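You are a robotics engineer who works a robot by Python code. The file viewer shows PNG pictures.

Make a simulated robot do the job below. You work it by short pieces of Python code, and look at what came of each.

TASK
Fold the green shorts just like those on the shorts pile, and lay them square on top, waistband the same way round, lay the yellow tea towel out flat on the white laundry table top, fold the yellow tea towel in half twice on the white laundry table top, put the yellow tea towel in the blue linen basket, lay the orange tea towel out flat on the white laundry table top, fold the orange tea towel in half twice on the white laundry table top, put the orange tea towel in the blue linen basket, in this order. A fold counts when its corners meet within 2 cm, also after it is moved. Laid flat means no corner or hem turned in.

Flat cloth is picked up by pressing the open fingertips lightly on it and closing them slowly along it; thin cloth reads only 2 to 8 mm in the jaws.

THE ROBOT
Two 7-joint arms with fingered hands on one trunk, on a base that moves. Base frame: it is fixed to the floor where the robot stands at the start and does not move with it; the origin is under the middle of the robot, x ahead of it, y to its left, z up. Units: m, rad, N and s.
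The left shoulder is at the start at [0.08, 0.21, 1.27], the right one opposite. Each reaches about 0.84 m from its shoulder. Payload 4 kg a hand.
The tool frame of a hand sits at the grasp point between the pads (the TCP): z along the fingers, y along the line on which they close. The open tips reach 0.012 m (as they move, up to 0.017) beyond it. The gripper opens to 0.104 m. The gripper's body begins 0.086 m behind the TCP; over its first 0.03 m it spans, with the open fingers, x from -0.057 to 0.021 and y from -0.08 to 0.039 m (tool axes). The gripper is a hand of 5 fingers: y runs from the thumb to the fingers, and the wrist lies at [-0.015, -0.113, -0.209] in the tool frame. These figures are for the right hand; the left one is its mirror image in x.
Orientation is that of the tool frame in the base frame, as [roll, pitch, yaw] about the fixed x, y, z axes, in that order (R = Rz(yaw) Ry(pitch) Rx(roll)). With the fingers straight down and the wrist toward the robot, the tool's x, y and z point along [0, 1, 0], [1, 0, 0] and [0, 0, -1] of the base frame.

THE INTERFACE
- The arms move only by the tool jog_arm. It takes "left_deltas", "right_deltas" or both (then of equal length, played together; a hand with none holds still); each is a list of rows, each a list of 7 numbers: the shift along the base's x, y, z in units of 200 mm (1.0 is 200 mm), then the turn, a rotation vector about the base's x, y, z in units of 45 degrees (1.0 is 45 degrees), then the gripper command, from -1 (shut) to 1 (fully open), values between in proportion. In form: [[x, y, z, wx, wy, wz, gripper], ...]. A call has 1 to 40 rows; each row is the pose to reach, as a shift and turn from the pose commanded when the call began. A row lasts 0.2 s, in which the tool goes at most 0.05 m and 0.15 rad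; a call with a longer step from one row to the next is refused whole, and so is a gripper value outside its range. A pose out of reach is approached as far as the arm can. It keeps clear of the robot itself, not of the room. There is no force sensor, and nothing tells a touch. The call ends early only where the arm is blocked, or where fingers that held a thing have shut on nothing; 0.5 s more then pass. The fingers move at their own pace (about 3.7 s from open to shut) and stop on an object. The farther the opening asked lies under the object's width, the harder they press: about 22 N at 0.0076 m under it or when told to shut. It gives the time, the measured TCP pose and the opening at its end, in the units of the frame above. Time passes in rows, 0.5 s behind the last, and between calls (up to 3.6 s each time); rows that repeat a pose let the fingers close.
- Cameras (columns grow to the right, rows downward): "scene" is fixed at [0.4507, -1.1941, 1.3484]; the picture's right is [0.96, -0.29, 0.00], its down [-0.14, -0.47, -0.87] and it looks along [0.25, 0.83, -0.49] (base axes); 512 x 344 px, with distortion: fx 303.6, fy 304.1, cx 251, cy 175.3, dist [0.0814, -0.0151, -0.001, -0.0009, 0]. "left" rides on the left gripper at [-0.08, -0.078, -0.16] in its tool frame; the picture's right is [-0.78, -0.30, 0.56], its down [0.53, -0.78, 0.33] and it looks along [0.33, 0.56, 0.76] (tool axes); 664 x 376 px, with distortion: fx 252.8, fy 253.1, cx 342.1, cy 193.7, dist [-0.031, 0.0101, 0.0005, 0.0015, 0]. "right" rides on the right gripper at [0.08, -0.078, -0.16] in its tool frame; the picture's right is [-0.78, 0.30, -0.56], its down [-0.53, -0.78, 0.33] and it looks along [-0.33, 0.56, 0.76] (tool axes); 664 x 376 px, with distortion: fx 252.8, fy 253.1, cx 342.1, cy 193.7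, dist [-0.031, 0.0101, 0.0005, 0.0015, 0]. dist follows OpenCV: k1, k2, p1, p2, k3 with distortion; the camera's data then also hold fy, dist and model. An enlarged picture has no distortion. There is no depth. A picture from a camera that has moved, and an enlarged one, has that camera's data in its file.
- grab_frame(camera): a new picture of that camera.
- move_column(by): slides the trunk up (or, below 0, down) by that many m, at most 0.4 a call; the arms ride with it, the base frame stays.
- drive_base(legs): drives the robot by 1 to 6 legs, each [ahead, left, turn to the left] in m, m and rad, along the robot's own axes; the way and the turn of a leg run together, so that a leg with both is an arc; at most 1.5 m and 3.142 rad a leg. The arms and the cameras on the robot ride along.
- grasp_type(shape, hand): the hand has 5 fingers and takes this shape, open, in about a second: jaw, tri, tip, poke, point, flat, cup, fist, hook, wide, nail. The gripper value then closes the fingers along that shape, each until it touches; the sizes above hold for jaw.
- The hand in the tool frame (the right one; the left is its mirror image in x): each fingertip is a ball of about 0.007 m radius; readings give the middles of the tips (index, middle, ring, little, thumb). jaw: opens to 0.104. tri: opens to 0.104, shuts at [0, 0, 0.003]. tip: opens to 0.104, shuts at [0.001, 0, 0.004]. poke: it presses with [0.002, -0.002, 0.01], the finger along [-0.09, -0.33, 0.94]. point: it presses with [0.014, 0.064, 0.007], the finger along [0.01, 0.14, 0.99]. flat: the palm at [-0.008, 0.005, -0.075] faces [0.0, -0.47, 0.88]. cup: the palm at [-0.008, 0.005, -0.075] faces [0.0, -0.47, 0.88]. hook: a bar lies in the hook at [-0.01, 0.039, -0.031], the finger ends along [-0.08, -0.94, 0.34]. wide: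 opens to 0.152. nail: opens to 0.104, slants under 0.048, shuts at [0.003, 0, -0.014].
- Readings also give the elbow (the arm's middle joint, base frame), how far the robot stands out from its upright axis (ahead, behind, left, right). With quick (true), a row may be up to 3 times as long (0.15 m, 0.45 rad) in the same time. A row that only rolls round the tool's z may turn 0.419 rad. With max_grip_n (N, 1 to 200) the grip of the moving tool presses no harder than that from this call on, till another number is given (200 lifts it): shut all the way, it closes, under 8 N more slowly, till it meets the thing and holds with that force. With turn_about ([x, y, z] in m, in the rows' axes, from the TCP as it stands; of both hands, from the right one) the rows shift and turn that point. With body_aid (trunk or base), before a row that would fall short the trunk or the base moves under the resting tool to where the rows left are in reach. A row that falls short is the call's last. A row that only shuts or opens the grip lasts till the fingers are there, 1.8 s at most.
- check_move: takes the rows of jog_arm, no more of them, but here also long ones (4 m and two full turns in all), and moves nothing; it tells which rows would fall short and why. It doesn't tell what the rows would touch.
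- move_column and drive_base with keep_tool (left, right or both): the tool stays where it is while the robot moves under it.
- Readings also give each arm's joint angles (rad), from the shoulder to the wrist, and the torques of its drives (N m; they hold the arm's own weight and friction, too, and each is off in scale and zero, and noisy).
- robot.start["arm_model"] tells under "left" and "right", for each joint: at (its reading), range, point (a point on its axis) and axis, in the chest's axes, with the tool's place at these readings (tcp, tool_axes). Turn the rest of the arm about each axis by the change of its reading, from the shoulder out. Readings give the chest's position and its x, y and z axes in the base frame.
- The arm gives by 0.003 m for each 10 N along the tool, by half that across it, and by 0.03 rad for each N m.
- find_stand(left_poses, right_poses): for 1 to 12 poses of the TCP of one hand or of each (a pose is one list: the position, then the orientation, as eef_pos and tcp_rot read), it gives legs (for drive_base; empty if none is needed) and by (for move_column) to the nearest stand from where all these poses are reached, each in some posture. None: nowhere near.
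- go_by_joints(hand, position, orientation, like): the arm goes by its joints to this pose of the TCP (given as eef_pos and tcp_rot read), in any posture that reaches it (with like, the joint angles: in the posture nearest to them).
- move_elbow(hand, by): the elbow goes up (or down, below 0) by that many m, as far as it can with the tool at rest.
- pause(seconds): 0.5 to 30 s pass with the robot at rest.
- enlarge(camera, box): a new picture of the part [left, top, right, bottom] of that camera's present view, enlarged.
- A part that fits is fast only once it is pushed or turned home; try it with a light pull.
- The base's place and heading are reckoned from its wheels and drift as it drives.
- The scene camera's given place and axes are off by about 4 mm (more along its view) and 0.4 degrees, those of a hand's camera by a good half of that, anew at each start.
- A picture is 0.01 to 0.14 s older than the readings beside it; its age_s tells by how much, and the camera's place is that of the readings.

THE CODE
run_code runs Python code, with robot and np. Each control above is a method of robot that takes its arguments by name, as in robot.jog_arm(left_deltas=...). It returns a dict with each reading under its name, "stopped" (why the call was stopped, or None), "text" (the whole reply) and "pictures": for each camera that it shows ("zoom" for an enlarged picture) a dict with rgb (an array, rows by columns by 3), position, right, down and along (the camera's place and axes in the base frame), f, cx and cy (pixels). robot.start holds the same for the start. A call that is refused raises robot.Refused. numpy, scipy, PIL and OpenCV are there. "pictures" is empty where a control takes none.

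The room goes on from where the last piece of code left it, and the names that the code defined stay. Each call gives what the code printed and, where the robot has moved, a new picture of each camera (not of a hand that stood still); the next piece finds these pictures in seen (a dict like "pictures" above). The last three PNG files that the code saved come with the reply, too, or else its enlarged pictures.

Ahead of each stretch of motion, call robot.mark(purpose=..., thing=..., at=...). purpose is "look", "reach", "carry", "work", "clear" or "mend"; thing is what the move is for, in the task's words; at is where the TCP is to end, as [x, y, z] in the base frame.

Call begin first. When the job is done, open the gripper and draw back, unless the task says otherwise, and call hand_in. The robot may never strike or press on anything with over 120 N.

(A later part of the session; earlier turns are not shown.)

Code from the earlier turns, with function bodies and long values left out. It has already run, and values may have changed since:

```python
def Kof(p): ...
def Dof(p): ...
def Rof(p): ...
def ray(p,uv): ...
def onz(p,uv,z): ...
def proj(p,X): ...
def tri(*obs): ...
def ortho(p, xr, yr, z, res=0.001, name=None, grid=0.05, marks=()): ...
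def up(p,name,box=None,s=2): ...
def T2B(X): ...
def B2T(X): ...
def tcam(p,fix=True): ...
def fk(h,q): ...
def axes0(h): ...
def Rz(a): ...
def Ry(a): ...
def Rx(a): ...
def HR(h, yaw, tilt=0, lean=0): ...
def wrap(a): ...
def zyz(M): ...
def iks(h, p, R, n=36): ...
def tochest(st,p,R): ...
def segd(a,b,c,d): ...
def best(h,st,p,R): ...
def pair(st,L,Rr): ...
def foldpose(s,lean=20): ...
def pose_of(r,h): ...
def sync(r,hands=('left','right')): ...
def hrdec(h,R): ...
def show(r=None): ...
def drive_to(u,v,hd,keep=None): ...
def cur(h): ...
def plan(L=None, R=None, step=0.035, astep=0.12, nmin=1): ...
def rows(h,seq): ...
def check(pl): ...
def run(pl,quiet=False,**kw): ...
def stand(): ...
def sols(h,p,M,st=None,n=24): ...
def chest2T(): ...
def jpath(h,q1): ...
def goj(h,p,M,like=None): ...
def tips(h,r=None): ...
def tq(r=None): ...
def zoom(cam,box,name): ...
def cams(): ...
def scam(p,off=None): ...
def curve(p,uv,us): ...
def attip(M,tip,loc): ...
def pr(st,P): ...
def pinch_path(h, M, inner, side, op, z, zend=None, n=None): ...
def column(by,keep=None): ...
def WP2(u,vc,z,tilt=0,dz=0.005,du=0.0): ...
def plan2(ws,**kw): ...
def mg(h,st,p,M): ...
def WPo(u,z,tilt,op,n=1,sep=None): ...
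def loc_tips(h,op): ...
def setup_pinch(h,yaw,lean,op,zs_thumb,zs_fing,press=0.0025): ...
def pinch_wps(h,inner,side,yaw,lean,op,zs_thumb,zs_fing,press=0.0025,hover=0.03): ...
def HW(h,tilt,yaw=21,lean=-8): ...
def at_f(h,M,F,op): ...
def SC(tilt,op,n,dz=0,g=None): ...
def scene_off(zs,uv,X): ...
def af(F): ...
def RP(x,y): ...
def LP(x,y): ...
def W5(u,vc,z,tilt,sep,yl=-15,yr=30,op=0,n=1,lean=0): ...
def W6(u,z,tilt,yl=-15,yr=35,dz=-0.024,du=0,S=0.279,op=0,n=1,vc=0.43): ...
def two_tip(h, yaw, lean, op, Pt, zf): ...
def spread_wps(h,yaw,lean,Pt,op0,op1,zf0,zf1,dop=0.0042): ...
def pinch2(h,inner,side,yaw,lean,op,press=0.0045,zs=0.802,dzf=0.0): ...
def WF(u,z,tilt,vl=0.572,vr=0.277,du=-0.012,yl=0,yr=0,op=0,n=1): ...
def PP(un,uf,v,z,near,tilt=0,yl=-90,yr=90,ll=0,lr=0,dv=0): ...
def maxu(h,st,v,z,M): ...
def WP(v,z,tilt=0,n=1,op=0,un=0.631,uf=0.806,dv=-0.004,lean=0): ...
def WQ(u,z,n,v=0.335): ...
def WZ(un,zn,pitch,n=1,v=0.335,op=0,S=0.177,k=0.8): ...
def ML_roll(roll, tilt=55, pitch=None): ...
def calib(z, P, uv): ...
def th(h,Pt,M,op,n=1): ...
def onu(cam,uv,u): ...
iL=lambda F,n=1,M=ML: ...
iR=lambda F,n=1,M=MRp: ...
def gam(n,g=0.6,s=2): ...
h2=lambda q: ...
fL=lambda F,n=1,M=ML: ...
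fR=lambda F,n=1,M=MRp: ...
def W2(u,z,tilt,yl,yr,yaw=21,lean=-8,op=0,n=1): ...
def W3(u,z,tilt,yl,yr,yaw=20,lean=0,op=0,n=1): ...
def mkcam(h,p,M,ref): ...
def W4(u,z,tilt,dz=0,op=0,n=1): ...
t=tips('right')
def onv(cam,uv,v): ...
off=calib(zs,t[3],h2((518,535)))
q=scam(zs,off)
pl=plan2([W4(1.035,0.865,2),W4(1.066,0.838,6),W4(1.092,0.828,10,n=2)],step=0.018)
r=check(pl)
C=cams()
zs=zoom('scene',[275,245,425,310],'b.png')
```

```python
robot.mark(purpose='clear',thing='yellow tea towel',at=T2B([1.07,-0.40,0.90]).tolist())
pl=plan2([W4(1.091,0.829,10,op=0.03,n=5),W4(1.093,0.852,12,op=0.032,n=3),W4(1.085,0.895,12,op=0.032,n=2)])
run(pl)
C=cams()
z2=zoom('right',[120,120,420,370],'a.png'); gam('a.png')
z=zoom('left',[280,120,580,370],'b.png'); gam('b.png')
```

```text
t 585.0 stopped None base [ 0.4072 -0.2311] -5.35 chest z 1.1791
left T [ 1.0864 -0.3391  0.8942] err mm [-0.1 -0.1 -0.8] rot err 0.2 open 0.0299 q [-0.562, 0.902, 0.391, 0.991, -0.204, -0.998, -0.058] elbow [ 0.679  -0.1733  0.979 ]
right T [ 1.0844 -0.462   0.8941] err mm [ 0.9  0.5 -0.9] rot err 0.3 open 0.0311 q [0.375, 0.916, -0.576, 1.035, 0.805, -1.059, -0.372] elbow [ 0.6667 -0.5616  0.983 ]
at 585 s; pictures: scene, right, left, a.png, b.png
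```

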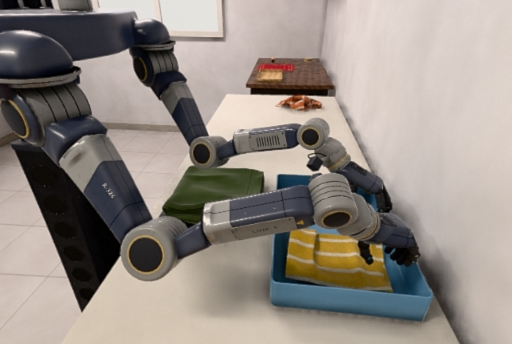

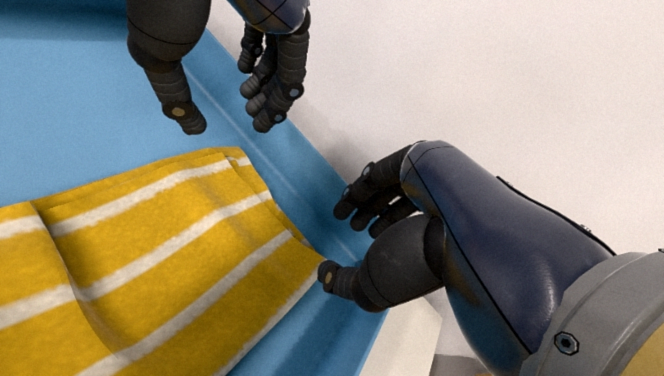

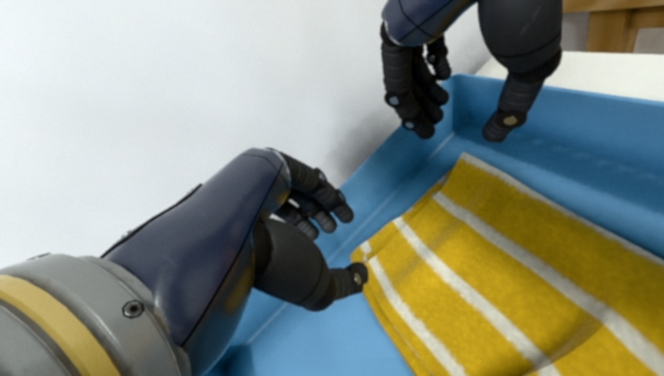

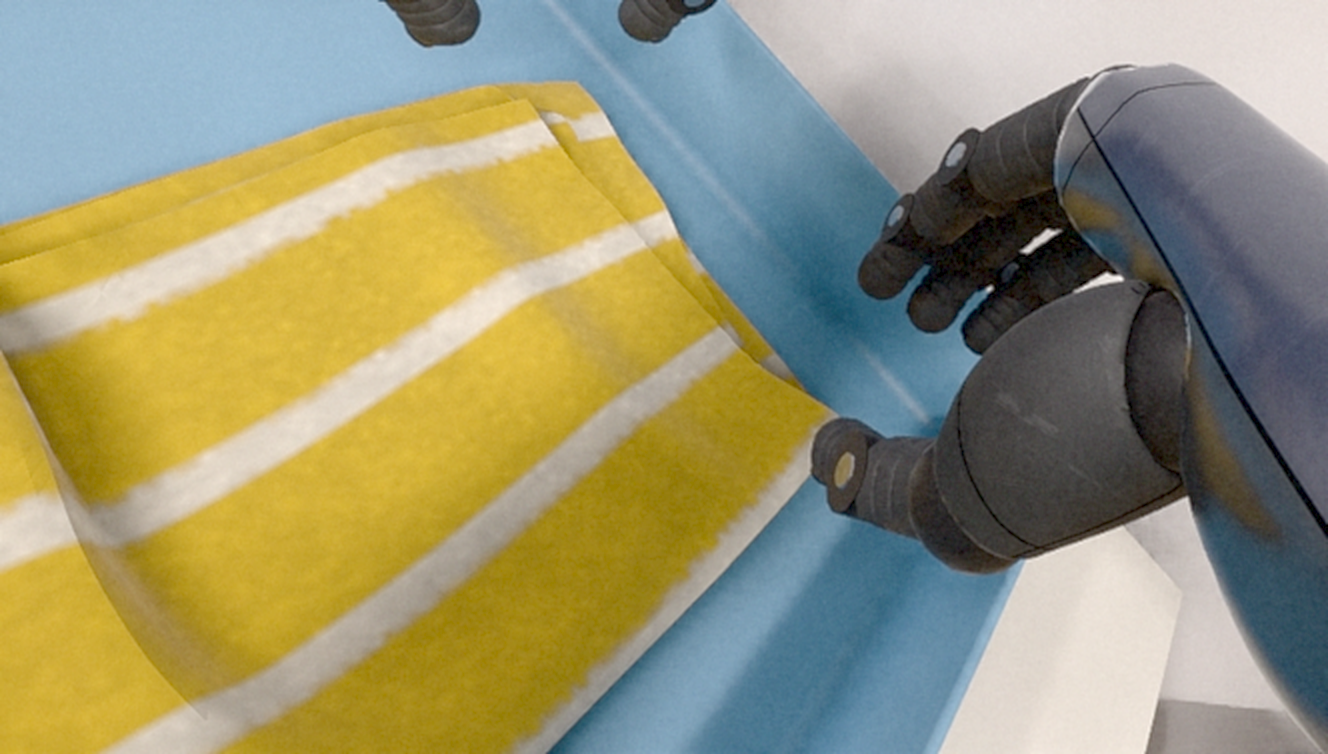

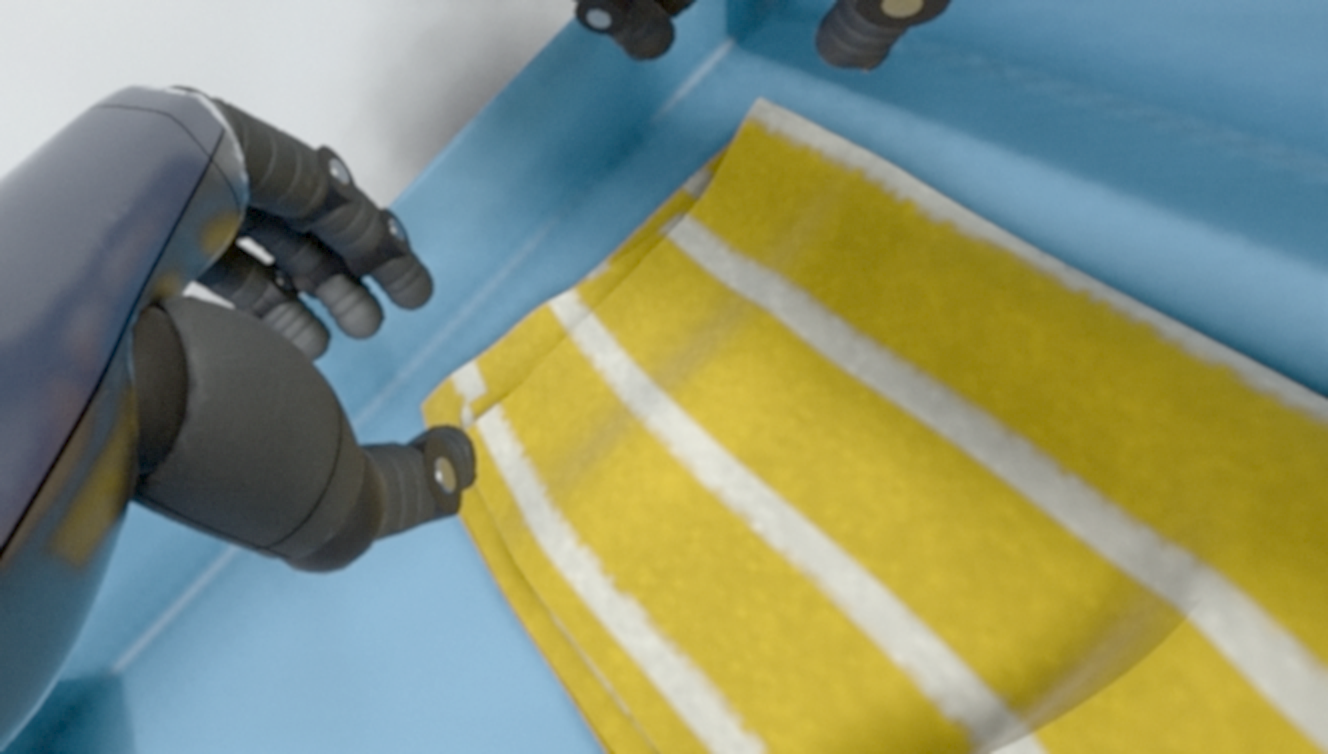

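```python
z2=zoom('right',[195,130,275,176],'a.png'); gam('a.png',g=0.8)
z=zoom('left',[335,225,415,271],'b.png'); gam('b.png',g=0.8)
ortho(C['right'],(0.90,1.17),(-0.52,-0.26),0.814,res=0.0004,name='c.png',grid=0.02); gam('c.png',s=1)
```

```text
at 585 s; pictures: a.png, b.png, c.png
```

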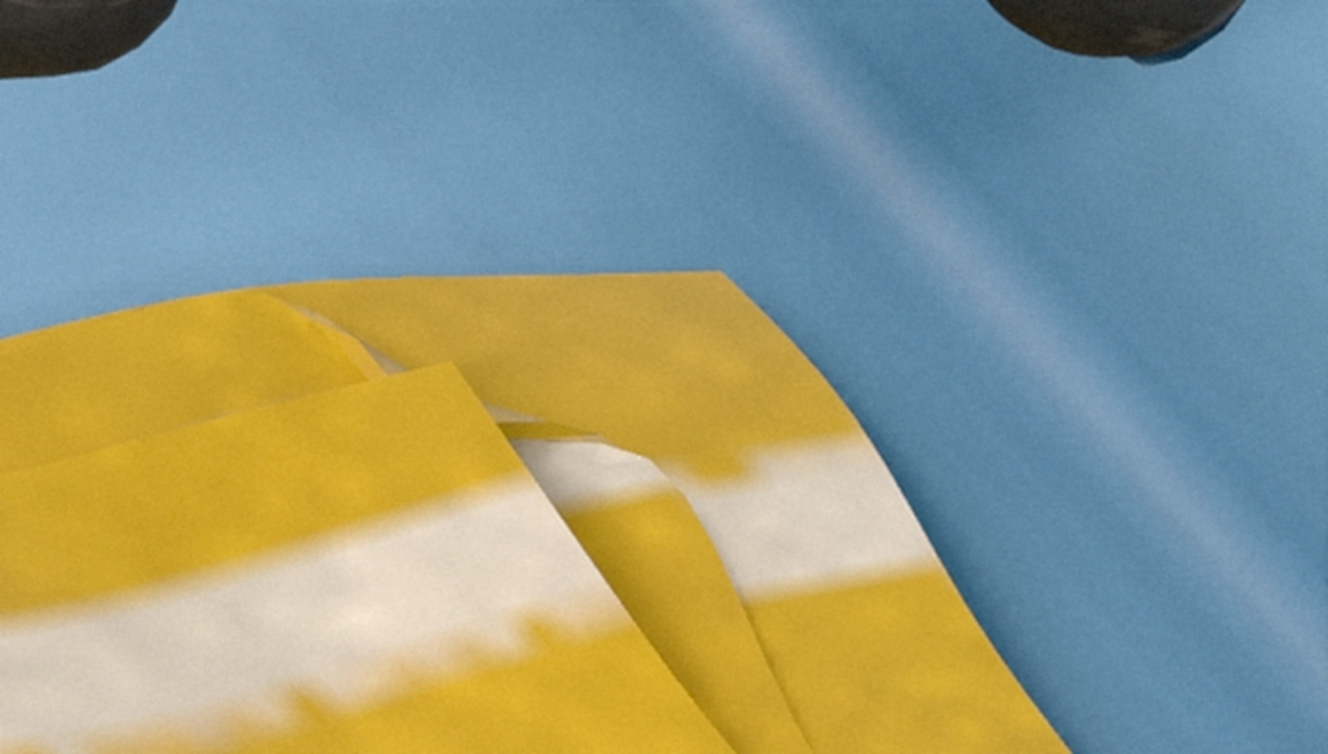

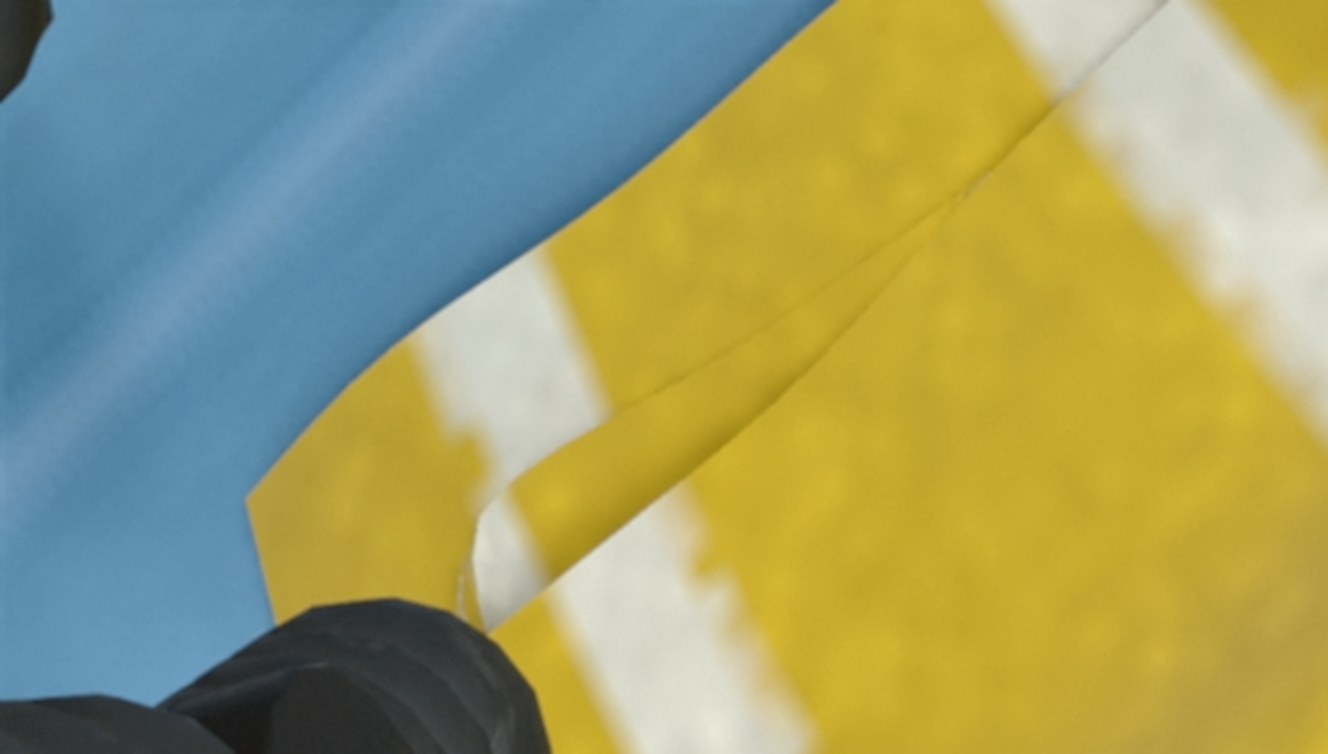

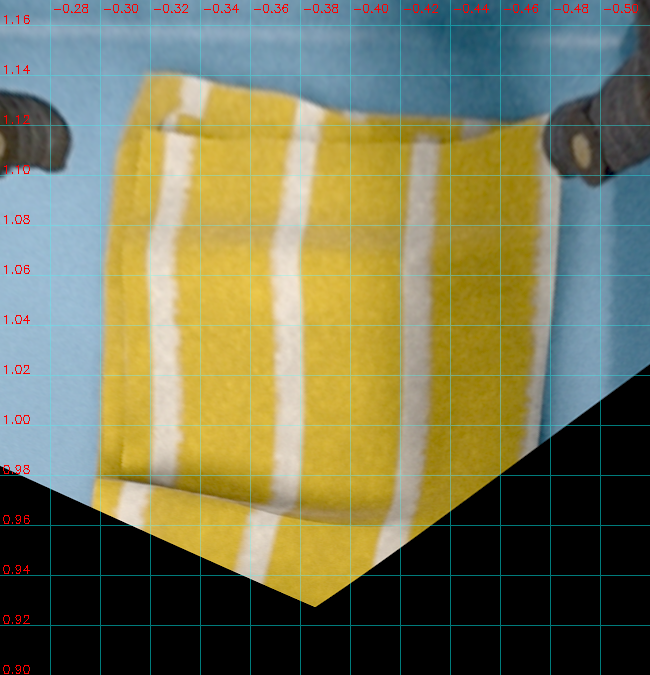

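```python
A_,_=tri((z2,h2((722,272))),(z,h2((247,500)))); print('A',A_,_)
s1,_=tri((z2,h2((632,625))),(z,h2((682,482)))); print('C stripe in',s1,_)
s2,_=tri((z2,h2((525,472))),(z,h2((540,595)))); print('C stripe out',s2,_)
d1,_=tri((z2,h2((680,488))),(z,h2((512,485)))); print('D stripe in',d1,_)
Cc=onz(z2,h2((452,362)),s2[2]); print('C',Cc,np.linalg.norm(Cc-A_))
k1=onz(z2,h2((610,440)),d1[2]); k2=onz(z2,h2((262,292)),d1[2]-0.002); print('crease',k1,k2,np.linalg.norm(k1-k2))
zs=zoom('scene',[275,215,405,300],'a.png'); gam('a.png')
```

```text
A [ 1.1461 -0.3146  0.805 ] [0.0013, 0.0013]
C stripe in [ 1.114  -0.3397  0.814 ] [0.0008, 0.0008]
C stripe out [ 1.114  -0.3284  0.8168] [0.0009, 0.0009]
D stripe in [ 1.1269 -0.3306  0.8098] [0.0012, 0.0012]
C [ 1.1168 -0.3192  0.8168] 0.03199395143403647
crease [ 1.1268 -0.3251  0.8098] [ 1.1159 -0.3049  0.8078] 0.02303086783933934
at 585 s; pictures: a.png
```

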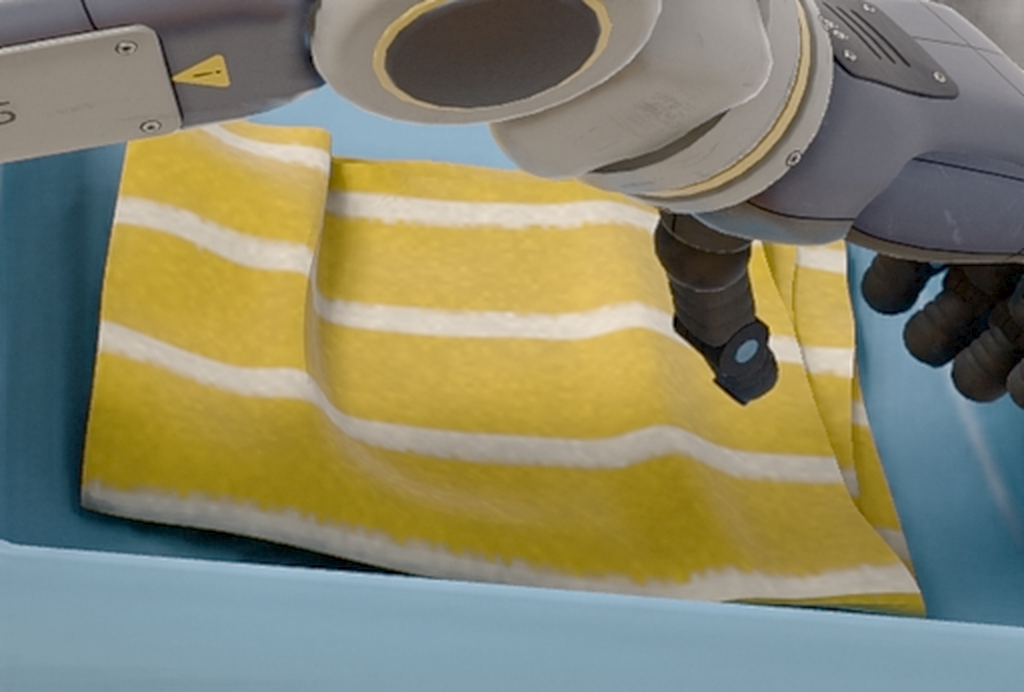

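```python
yl,yr=-0.325,-0.448
robot.mark(purpose='mend',thing='yellow tea towel',at=T2B([0.925,-0.385,0.83]).tolist())
pl=plan2([W4(1.0,0.905,5,op=0.045),W4(0.935,0.895,-5,op=0.055)])
r=check(pl)
if 'every row' in r['text']:
    run(pl)
    C=cams()
    z2=zoom('right',[100,120,420,376],'a.png'); gam('a.png')
    z=zoom('left',[280,100,600,376],'b.png'); gam('b.png')
```

```text
5 rows: every row is in reach
left fingertips at the last pose, as now bent (base frame): [[0.754, -0.679, 0.89], [0.765, -0.666, 0.887], [0.778, -0.654, 0.888], [0.791, -0.644, 0.897], [0.724, -0.641, 0.894]]
right fingertips at the last pose, as now bent (base frame): [[0.715, -0.764, 0.89], [0.714, -0.781, 0.887], [0.715, -0.798, 0.888], [0.716, -0.815, 0.897], [0.668, -0.769, 0.893]]
t 586.6 stopped None base [ 0.4073 -0.231 ] -5.23 chest z 1.1797
left T [ 0.9369 -0.3242  0.894 ] err mm [ 0.4  0.8 -1. ] rot err 0.3 open 0.0541 q [-0.744, 0.707, 0.456, 1.468, -0.164, -1.531, 0.044] elbow [ 0.6209 -0.1715  0.94  ]
right T [ 0.9341 -0.4463  0.8946] err mm [ 0.6  1.7 -0.4] rot err 0.2 open 0.0529 q [0.546, 0.724, -0.656, 1.532, 0.737, -1.555, -0.101] elbow [ 0.6109 -0.5707  0.945 ]
at 587 s; pictures: scene, right, left, a.png, b.png
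```

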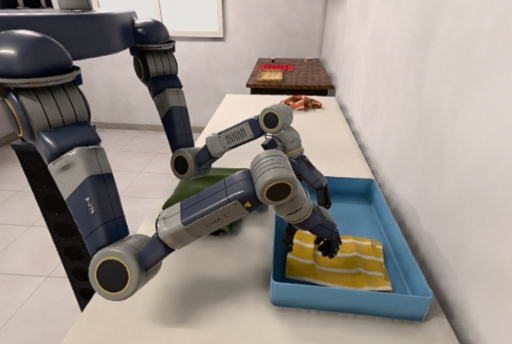

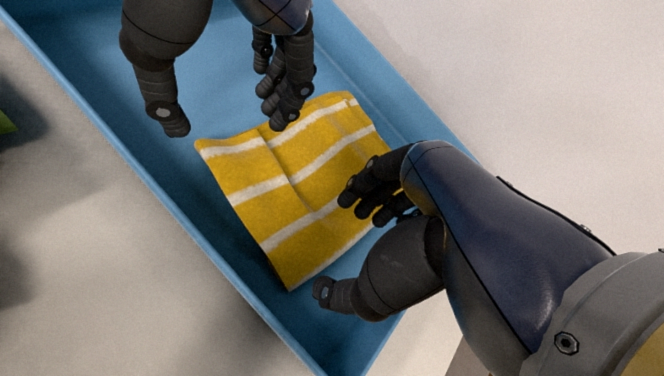

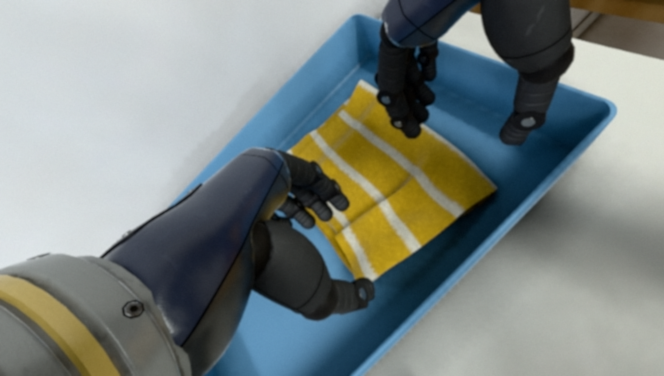

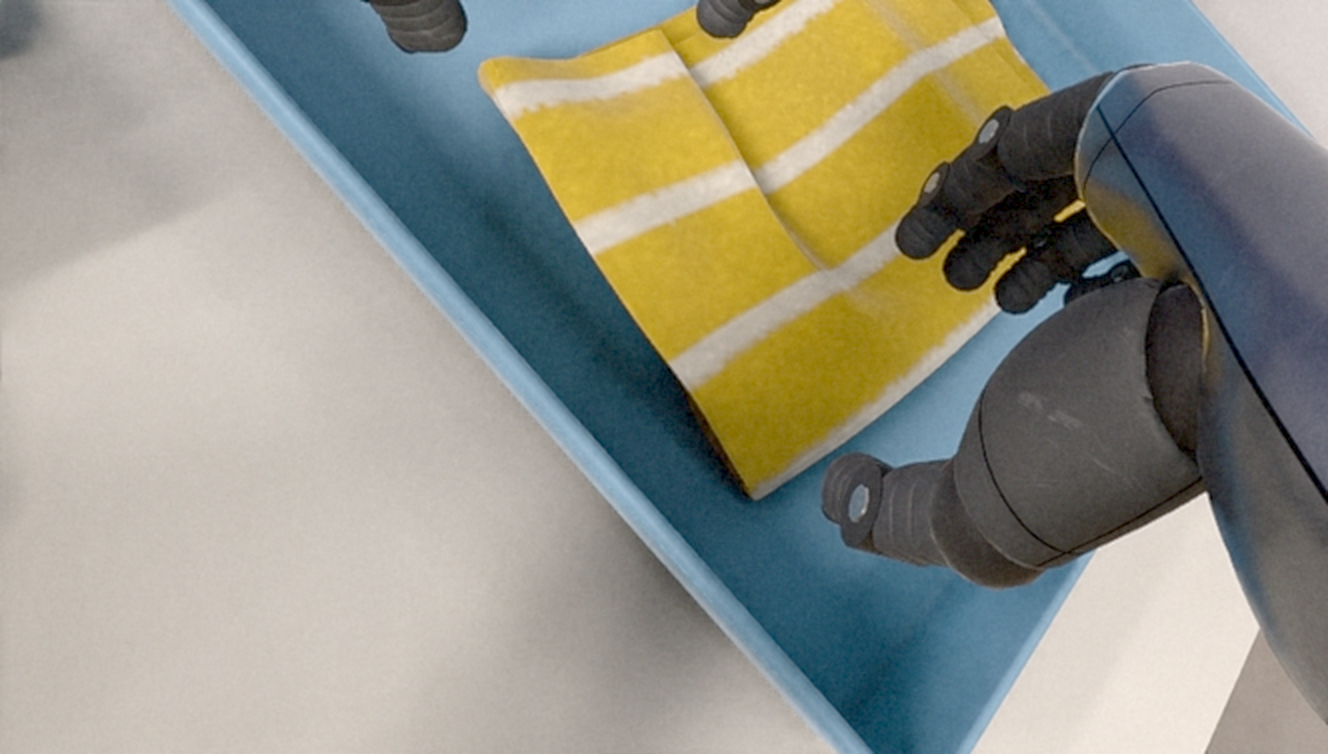

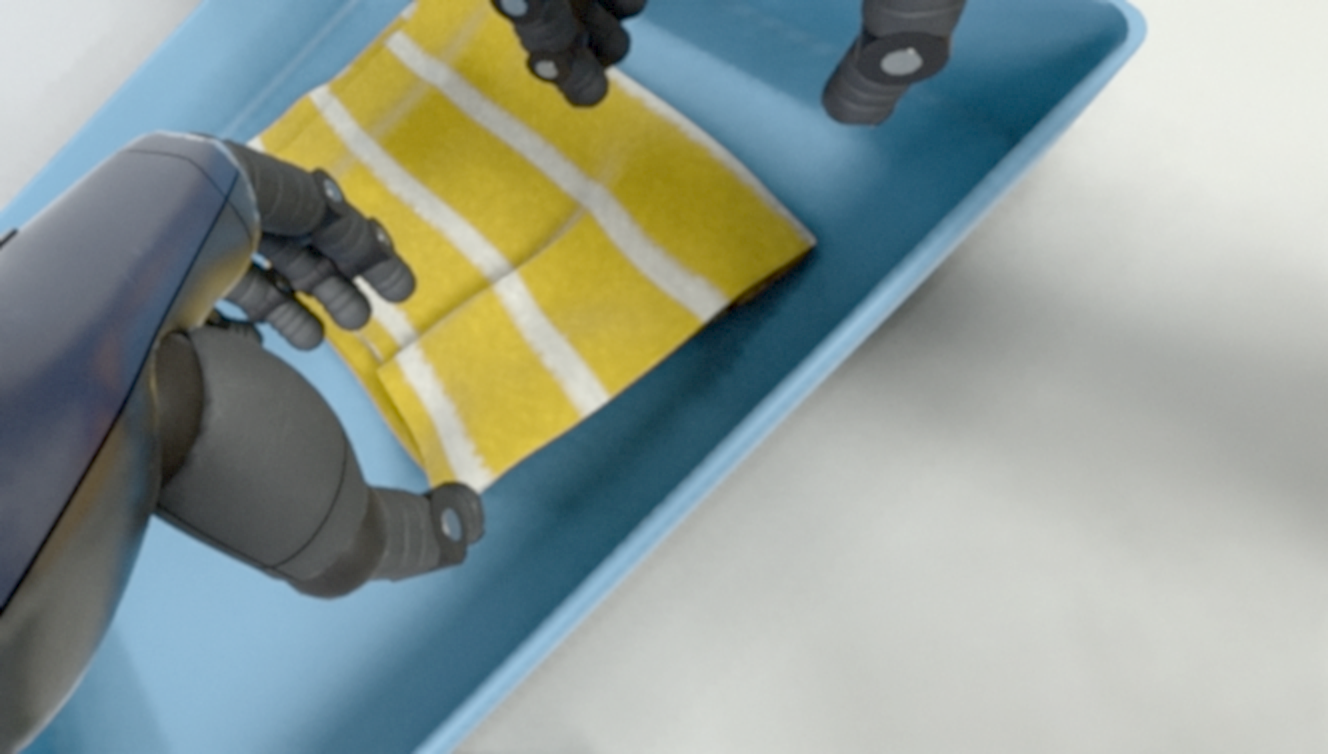

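```python
P={'wrapcorner':((755,498),(815,242)),'s3':((682,375),(716,313)),'s2':((587,238),(597,408)),'s1':((500,103),(480,484)),'ridge s1':((682,62),(410,350)),'ridge s2':((748,175),(508,278)),'ridge s3':((826,275),(592,203))}
for k,(a,b) in P.items(): print(k,tri((z2,h2(a)),(z,h2(b))))
for uv in ((230,40),(520,375),(790,665)): print('rim',onz(z2,h2(uv),0.88))
print(onz(z2,h2((484,62)),0.845))
zl=zoom('left',[390,160,510,290],'a.png'); gam('a.png',g=0.5)
```

```text
wrapcorner (array([ 0.8997, -0.4595,  0.7934]), [0.0004, 0.0004])
s3 (array([ 0.9048, -0.41  ,  0.8166]), [0.0013, 0.0013])
s2 (array([ 0.91  , -0.3566,  0.8271]), [0.0016, 0.0016])
s1 (array([ 0.9156, -0.3117,  0.8451]), [0.0005, 0.0005])
ridge s1 (array([ 0.9769, -0.3239,  0.8294]), [0.0025, 0.0025])
ridge s2 (array([ 0.9691, -0.371 ,  0.8232]), [0.0015, 0.0015])
ridge s3 (array([ 0.9701, -0.418 ,  0.8111]), [0.0014, 0.0014])
rim [ 0.8711 -0.2842  0.88  ]
rim [ 0.8673 -0.3875  0.88  ]
rim [ 0.8668 -0.4797  0.88  ]
[ 0.9211 -0.2977  0.845 ]
at 587 s; pictures: a.png
```

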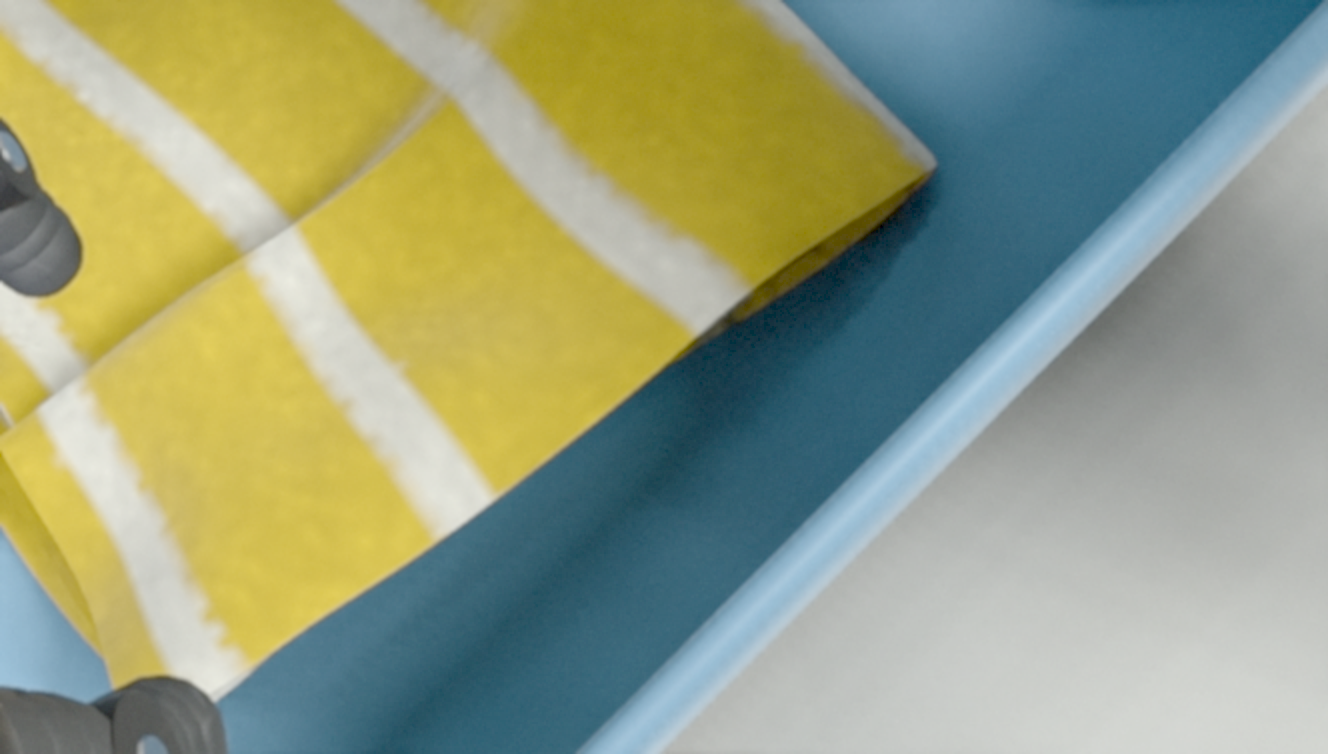

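```python
vv=-0.368; op0=0.077; yaw=-3
def tt(op,zt=0.8125,zf=0.8135,Fu=0.986):
    d=op+0.015; p,M=two_tip('right',yaw,0,op,np.array([Fu-d*np.cos(np.radians(yaw)),vv-d*np.sin(np.radians(yaw)),zt]),zf); return p,M
p0,M0=tt(op0); print(p0,(p0+loc_tips('right',op0)@M0.T).round(4))
ML=HR('left',-45,15,0)
pl=plan(L=[((0.95,-0.24,0.925),HR('left',-32,5,-4),0.05),((0.985,-0.15,0.93),ML,0.05),(None,None,None),(None,None,None)],
        R=[((0.938,-0.42,0.895),HR('right',12,-3,-4),0.068),(p0+[0.003,0,0.06],M0,op0),(p0+[0,0,0.03],M0,op0,1),(p0,M0,op0,3)])
r=check(pl)
if 'every row' in r['text']:
    robot.mark(purpose='mend',thing='yellow tea towel',at=T2B(p0).tolist())
    run(pl)
    print(tips('right').round(4))
    C=cams()
    z2=zoom('right',[200,150,440,376],'a.png'); gam('a.png')
    q=proj(C['left'],[0.95,-0.32,0.82])[0]; print(q)
    z=zoom('left',[int(q[0])-80,int(q[1])-60,int(q[0])+80,int(q[1])+60],'b.png'); gam('b.png',g=0.5)
```

```text
[ 0.94   -0.3656  0.8161] [[ 0.9863 -0.362   0.8132]
 [ 0.9855 -0.3785  0.8128]
 [ 0.9855 -0.3945  0.8178]
 [ 0.8941 -0.3632  0.8121]]
10 rows: every row is in reach
left fingertips at the last pose, as now bent (base frame): [[0.861, -0.549, 0.935], [0.877, -0.543, 0.935], [0.892, -0.536, 0.939], [0.906, -0.529, 0.951], [0.841, -0.485, 0.918]]
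right fingertips at the last pose, as now bent (base frame): [[0.763, -0.705, 0.812], [0.755, -0.721, 0.812], [0.749, -0.737, 0.816], [0.744, -0.751, 0.828], [0.698, -0.681, 0.812]]
t 589.1 stopped None base [ 0.4072 -0.2311] -5.23 chest z 1.18
left T [ 0.9855 -0.1482  0.9298] err mm [ 0.5  1.8 -0.2] rot err 0.3 open 0.0499 q [-0.314, 0.616, 0.592, 1.646, 0.387, -1.597, -0.85] elbow [ 0.6485 -0.1048  0.926 ]
right T [ 0.9402 -0.363   0.8168] err mm [0.2 2.6 0.7] rot err 0.4 open 0.0777 q [0.326, 0.492, -0.867, 1.59, 0.04, -1.323, 0.55] elbow [ 0.5807 -0.5162  0.91  ]
[[ 0.9857 -0.3591  0.8141]
 [ 0.9847 -0.3758  0.8147]
 [ 0.9856 -0.3927  0.8179]
 [ 0.9842 -0.4076  0.8321]
 [ 0.8942 -0.3611  0.8136]]
[496.9817 149.2112]
at 589 s; pictures: scene, right, left, a.png, b.png
```

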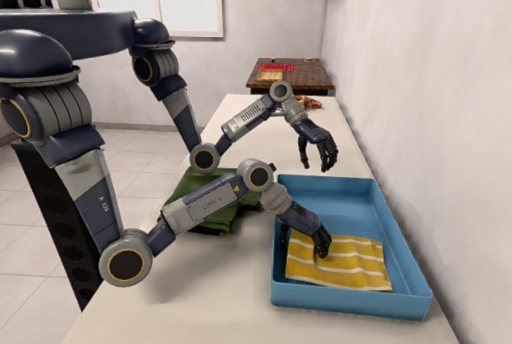

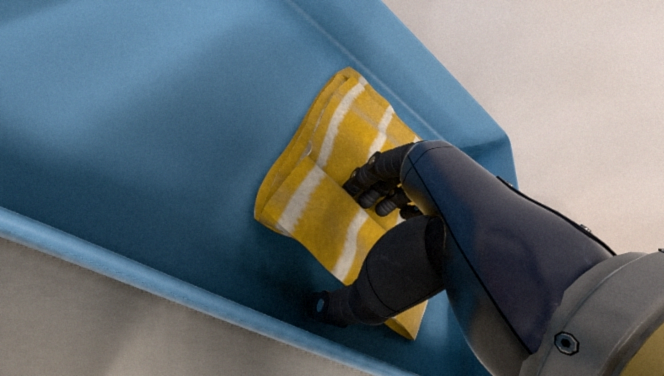

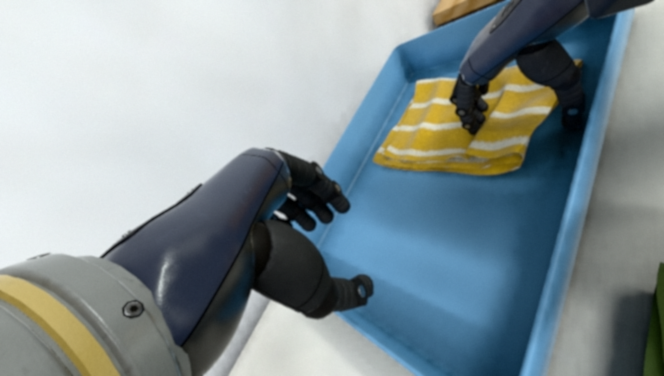

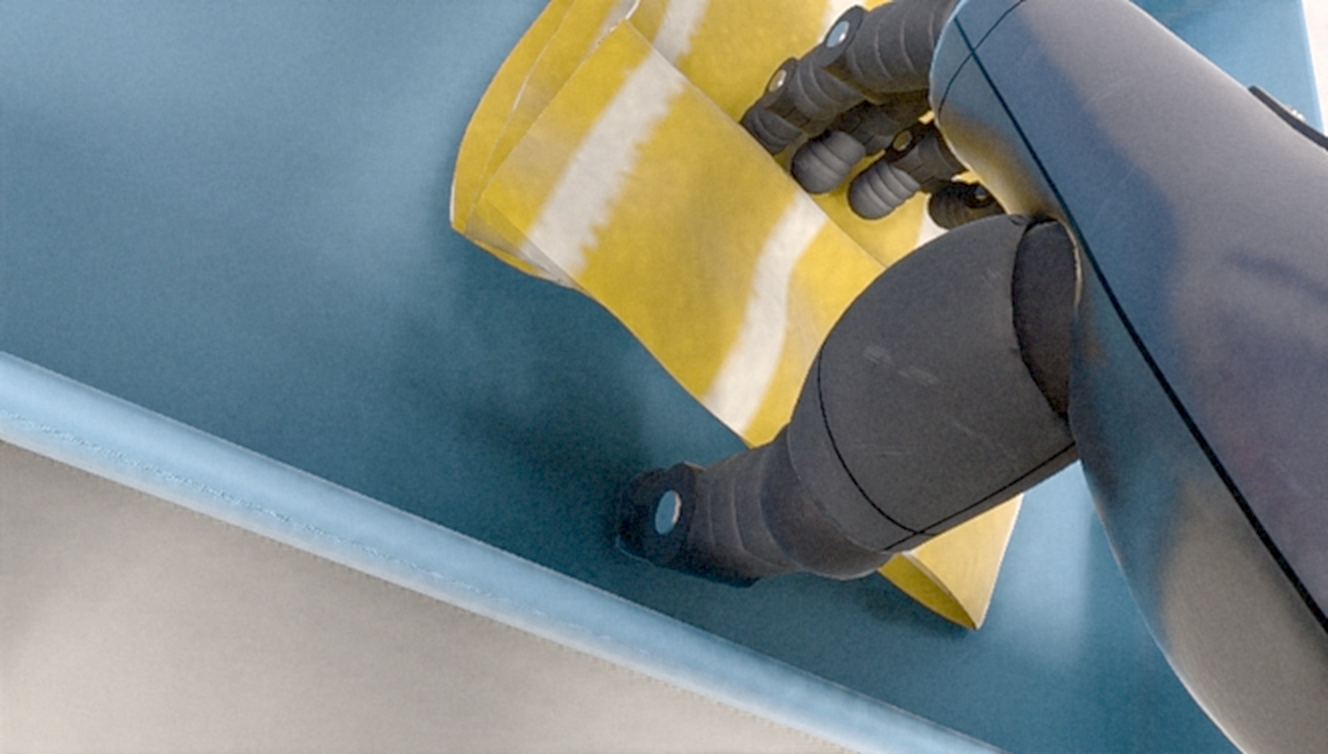

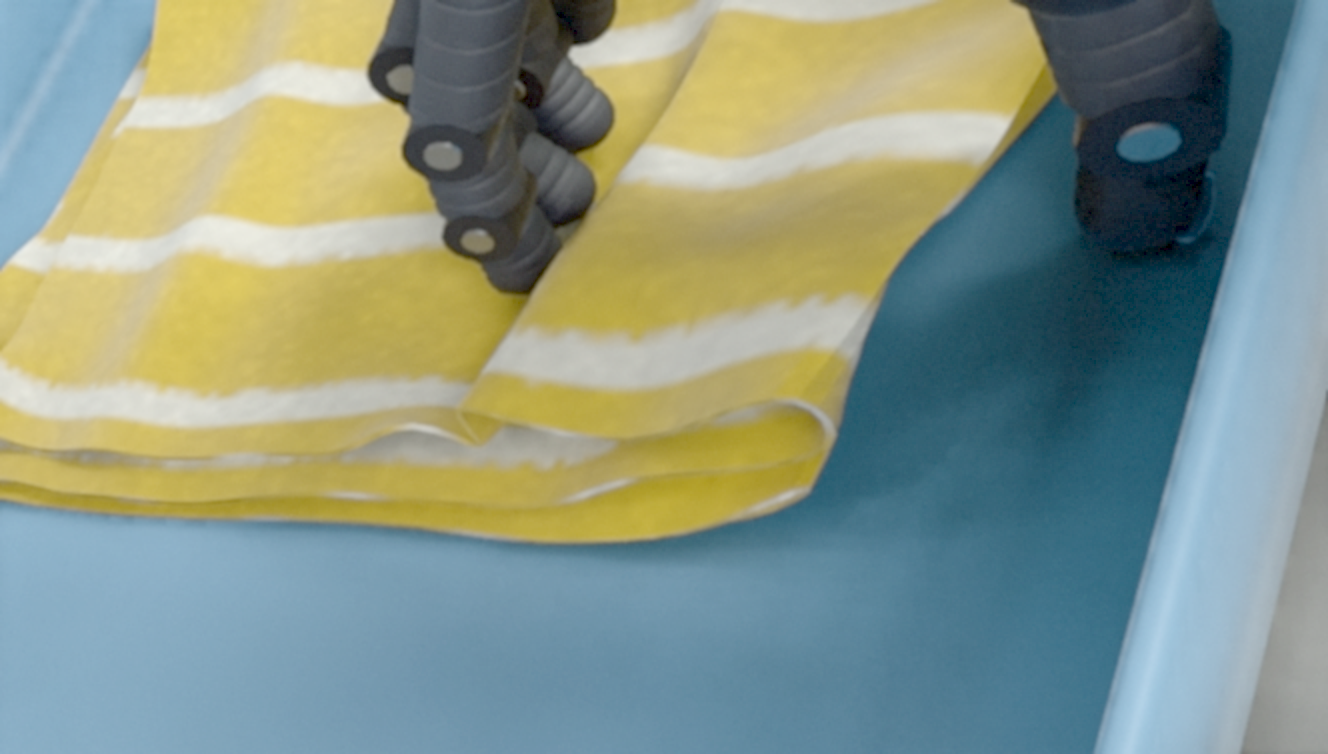

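```python
print('lower tube end',tri((z2,h2((454,230))),(z,h2((808,490)))))
print('top s1 inner',tri((z2,h2((578,268))),(z,h2((866,300)))))
print('top s2 outer',tri((z2,h2((705,402))),(z,h2((988,160)))))
print('pleat s1',tri((z2,h2((655,52))),(z,h2((487,365)))))
print('thumb',(proj(z2,tips('right')[4])*2).round(),(proj(z,tips('right')[4])*2).round())
zs=zoom('scene',[160,130,300,240],'a.png'); gam('a.png')
```

```text
lower tube end (array([ 0.926 , -0.3015,  0.8134]), [0.0004, 0.0004])
top s1 inner (array([ 0.919 , -0.32  ,  0.8388]), [0.0014, 0.0014])
top s2 outer (array([ 0.9123, -0.3604,  0.8248]), [0.001, 0.001])
pleat s1 (array([ 0.9801, -0.3209,  0.827 ]), [0.0015, 0.0015])
thumb [[652. 500.]] [[1133.  188.]]
at 589 s; pictures: a.png
```

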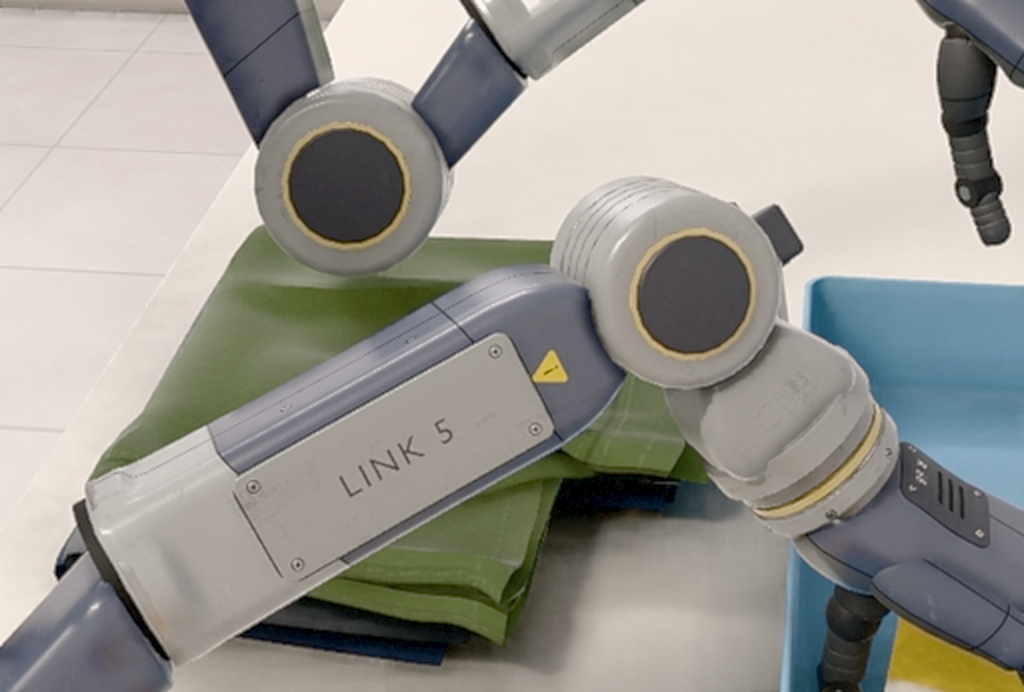

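```python
vv=-0.366
pA,MA=tt(0.077,zt=0.826,zf=0.840,Fu=0.984)
pB,MB=tt(0.050,zt=0.826,zf=0.840,Fu=0.960)
pC,MC=tt(0.046,zt=0.8125,zf=0.8135,Fu=0.958)
R=[(pA,MA,0.074,1),(pB,MB,0.050,4),(pC,MC,0.046,3)]
for op in np.arange(0.042,0.013,-0.004):
    p,M=tt(op,zt=0.8122,zf=0.8135,Fu=0.958); R.append((p,M,op,1))
L=[((0.975,-0.15,0.96),ML,0.05)]+[(None,None,None)]*(len(R)-1)
pl=plan(L=L,R=R)
r=check(pl)
if 'every row' in r['text']:
    run(pl)
    print(tips('right').round(4))
    C=cams()
    z2=zoom('right',[200,150,440,376],'a.png'); gam('a.png')
    q=proj(C['left'],[0.95,-0.32,0.82])[0]; print(q)
    z=zoom('left',[int(q[0])-70,int(q[1])-50,int(q[0])+70,int(q[1])+40],'b.png'); gam('b.png',g=0.5)
```

```text
17 rows: every row is in reach
left fingertips at the last pose, as now bent (base frame): [[0.851, -0.543, 0.964], [0.867, -0.537, 0.964], [0.882, -0.53, 0.969], [0.896, -0.523, 0.981], [0.832, -0.483, 0.948]]
right fingertips at the last pose, as now bent (base frame): [[0.776, -0.711, 0.815], [0.768, -0.726, 0.815], [0.762, -0.742, 0.82], [0.754, -0.755, 0.834], [0.691, -0.678, 0.808]]
t 593.0 stopped None base [ 0.4073 -0.231 ] -5.23 chest z 1.1794
left T [ 0.9753 -0.1488  0.9598] err mm [ 0.3  1.2 -0.2] rot err 0.3 open 0.0499 q [-0.307, 0.661, 0.571, 1.71, 0.368, -1.689, -0.798] elbow [ 0.6595 -0.1078  0.932 ]
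right T [ 0.943  -0.3632  0.8161] err mm [-0.3  2.   0.1] rot err 0.4 open 0.0184 q [0.356, 0.457, -0.897, 1.613, -0.014, -1.262, 0.567] elbow [ 0.5699 -0.5162  0.905 ]
[[ 0.956  -0.3583  0.8144]
 [ 0.9595 -0.3746  0.8152]
 [ 0.9554 -0.3912  0.8172]
 [ 0.9563 -0.4071  0.8294]
 [ 0.9353 -0.3618  0.814 ]]
[494.1142 165.4852]
at 593 s; pictures: scene, right, left, a.png, b.png
```

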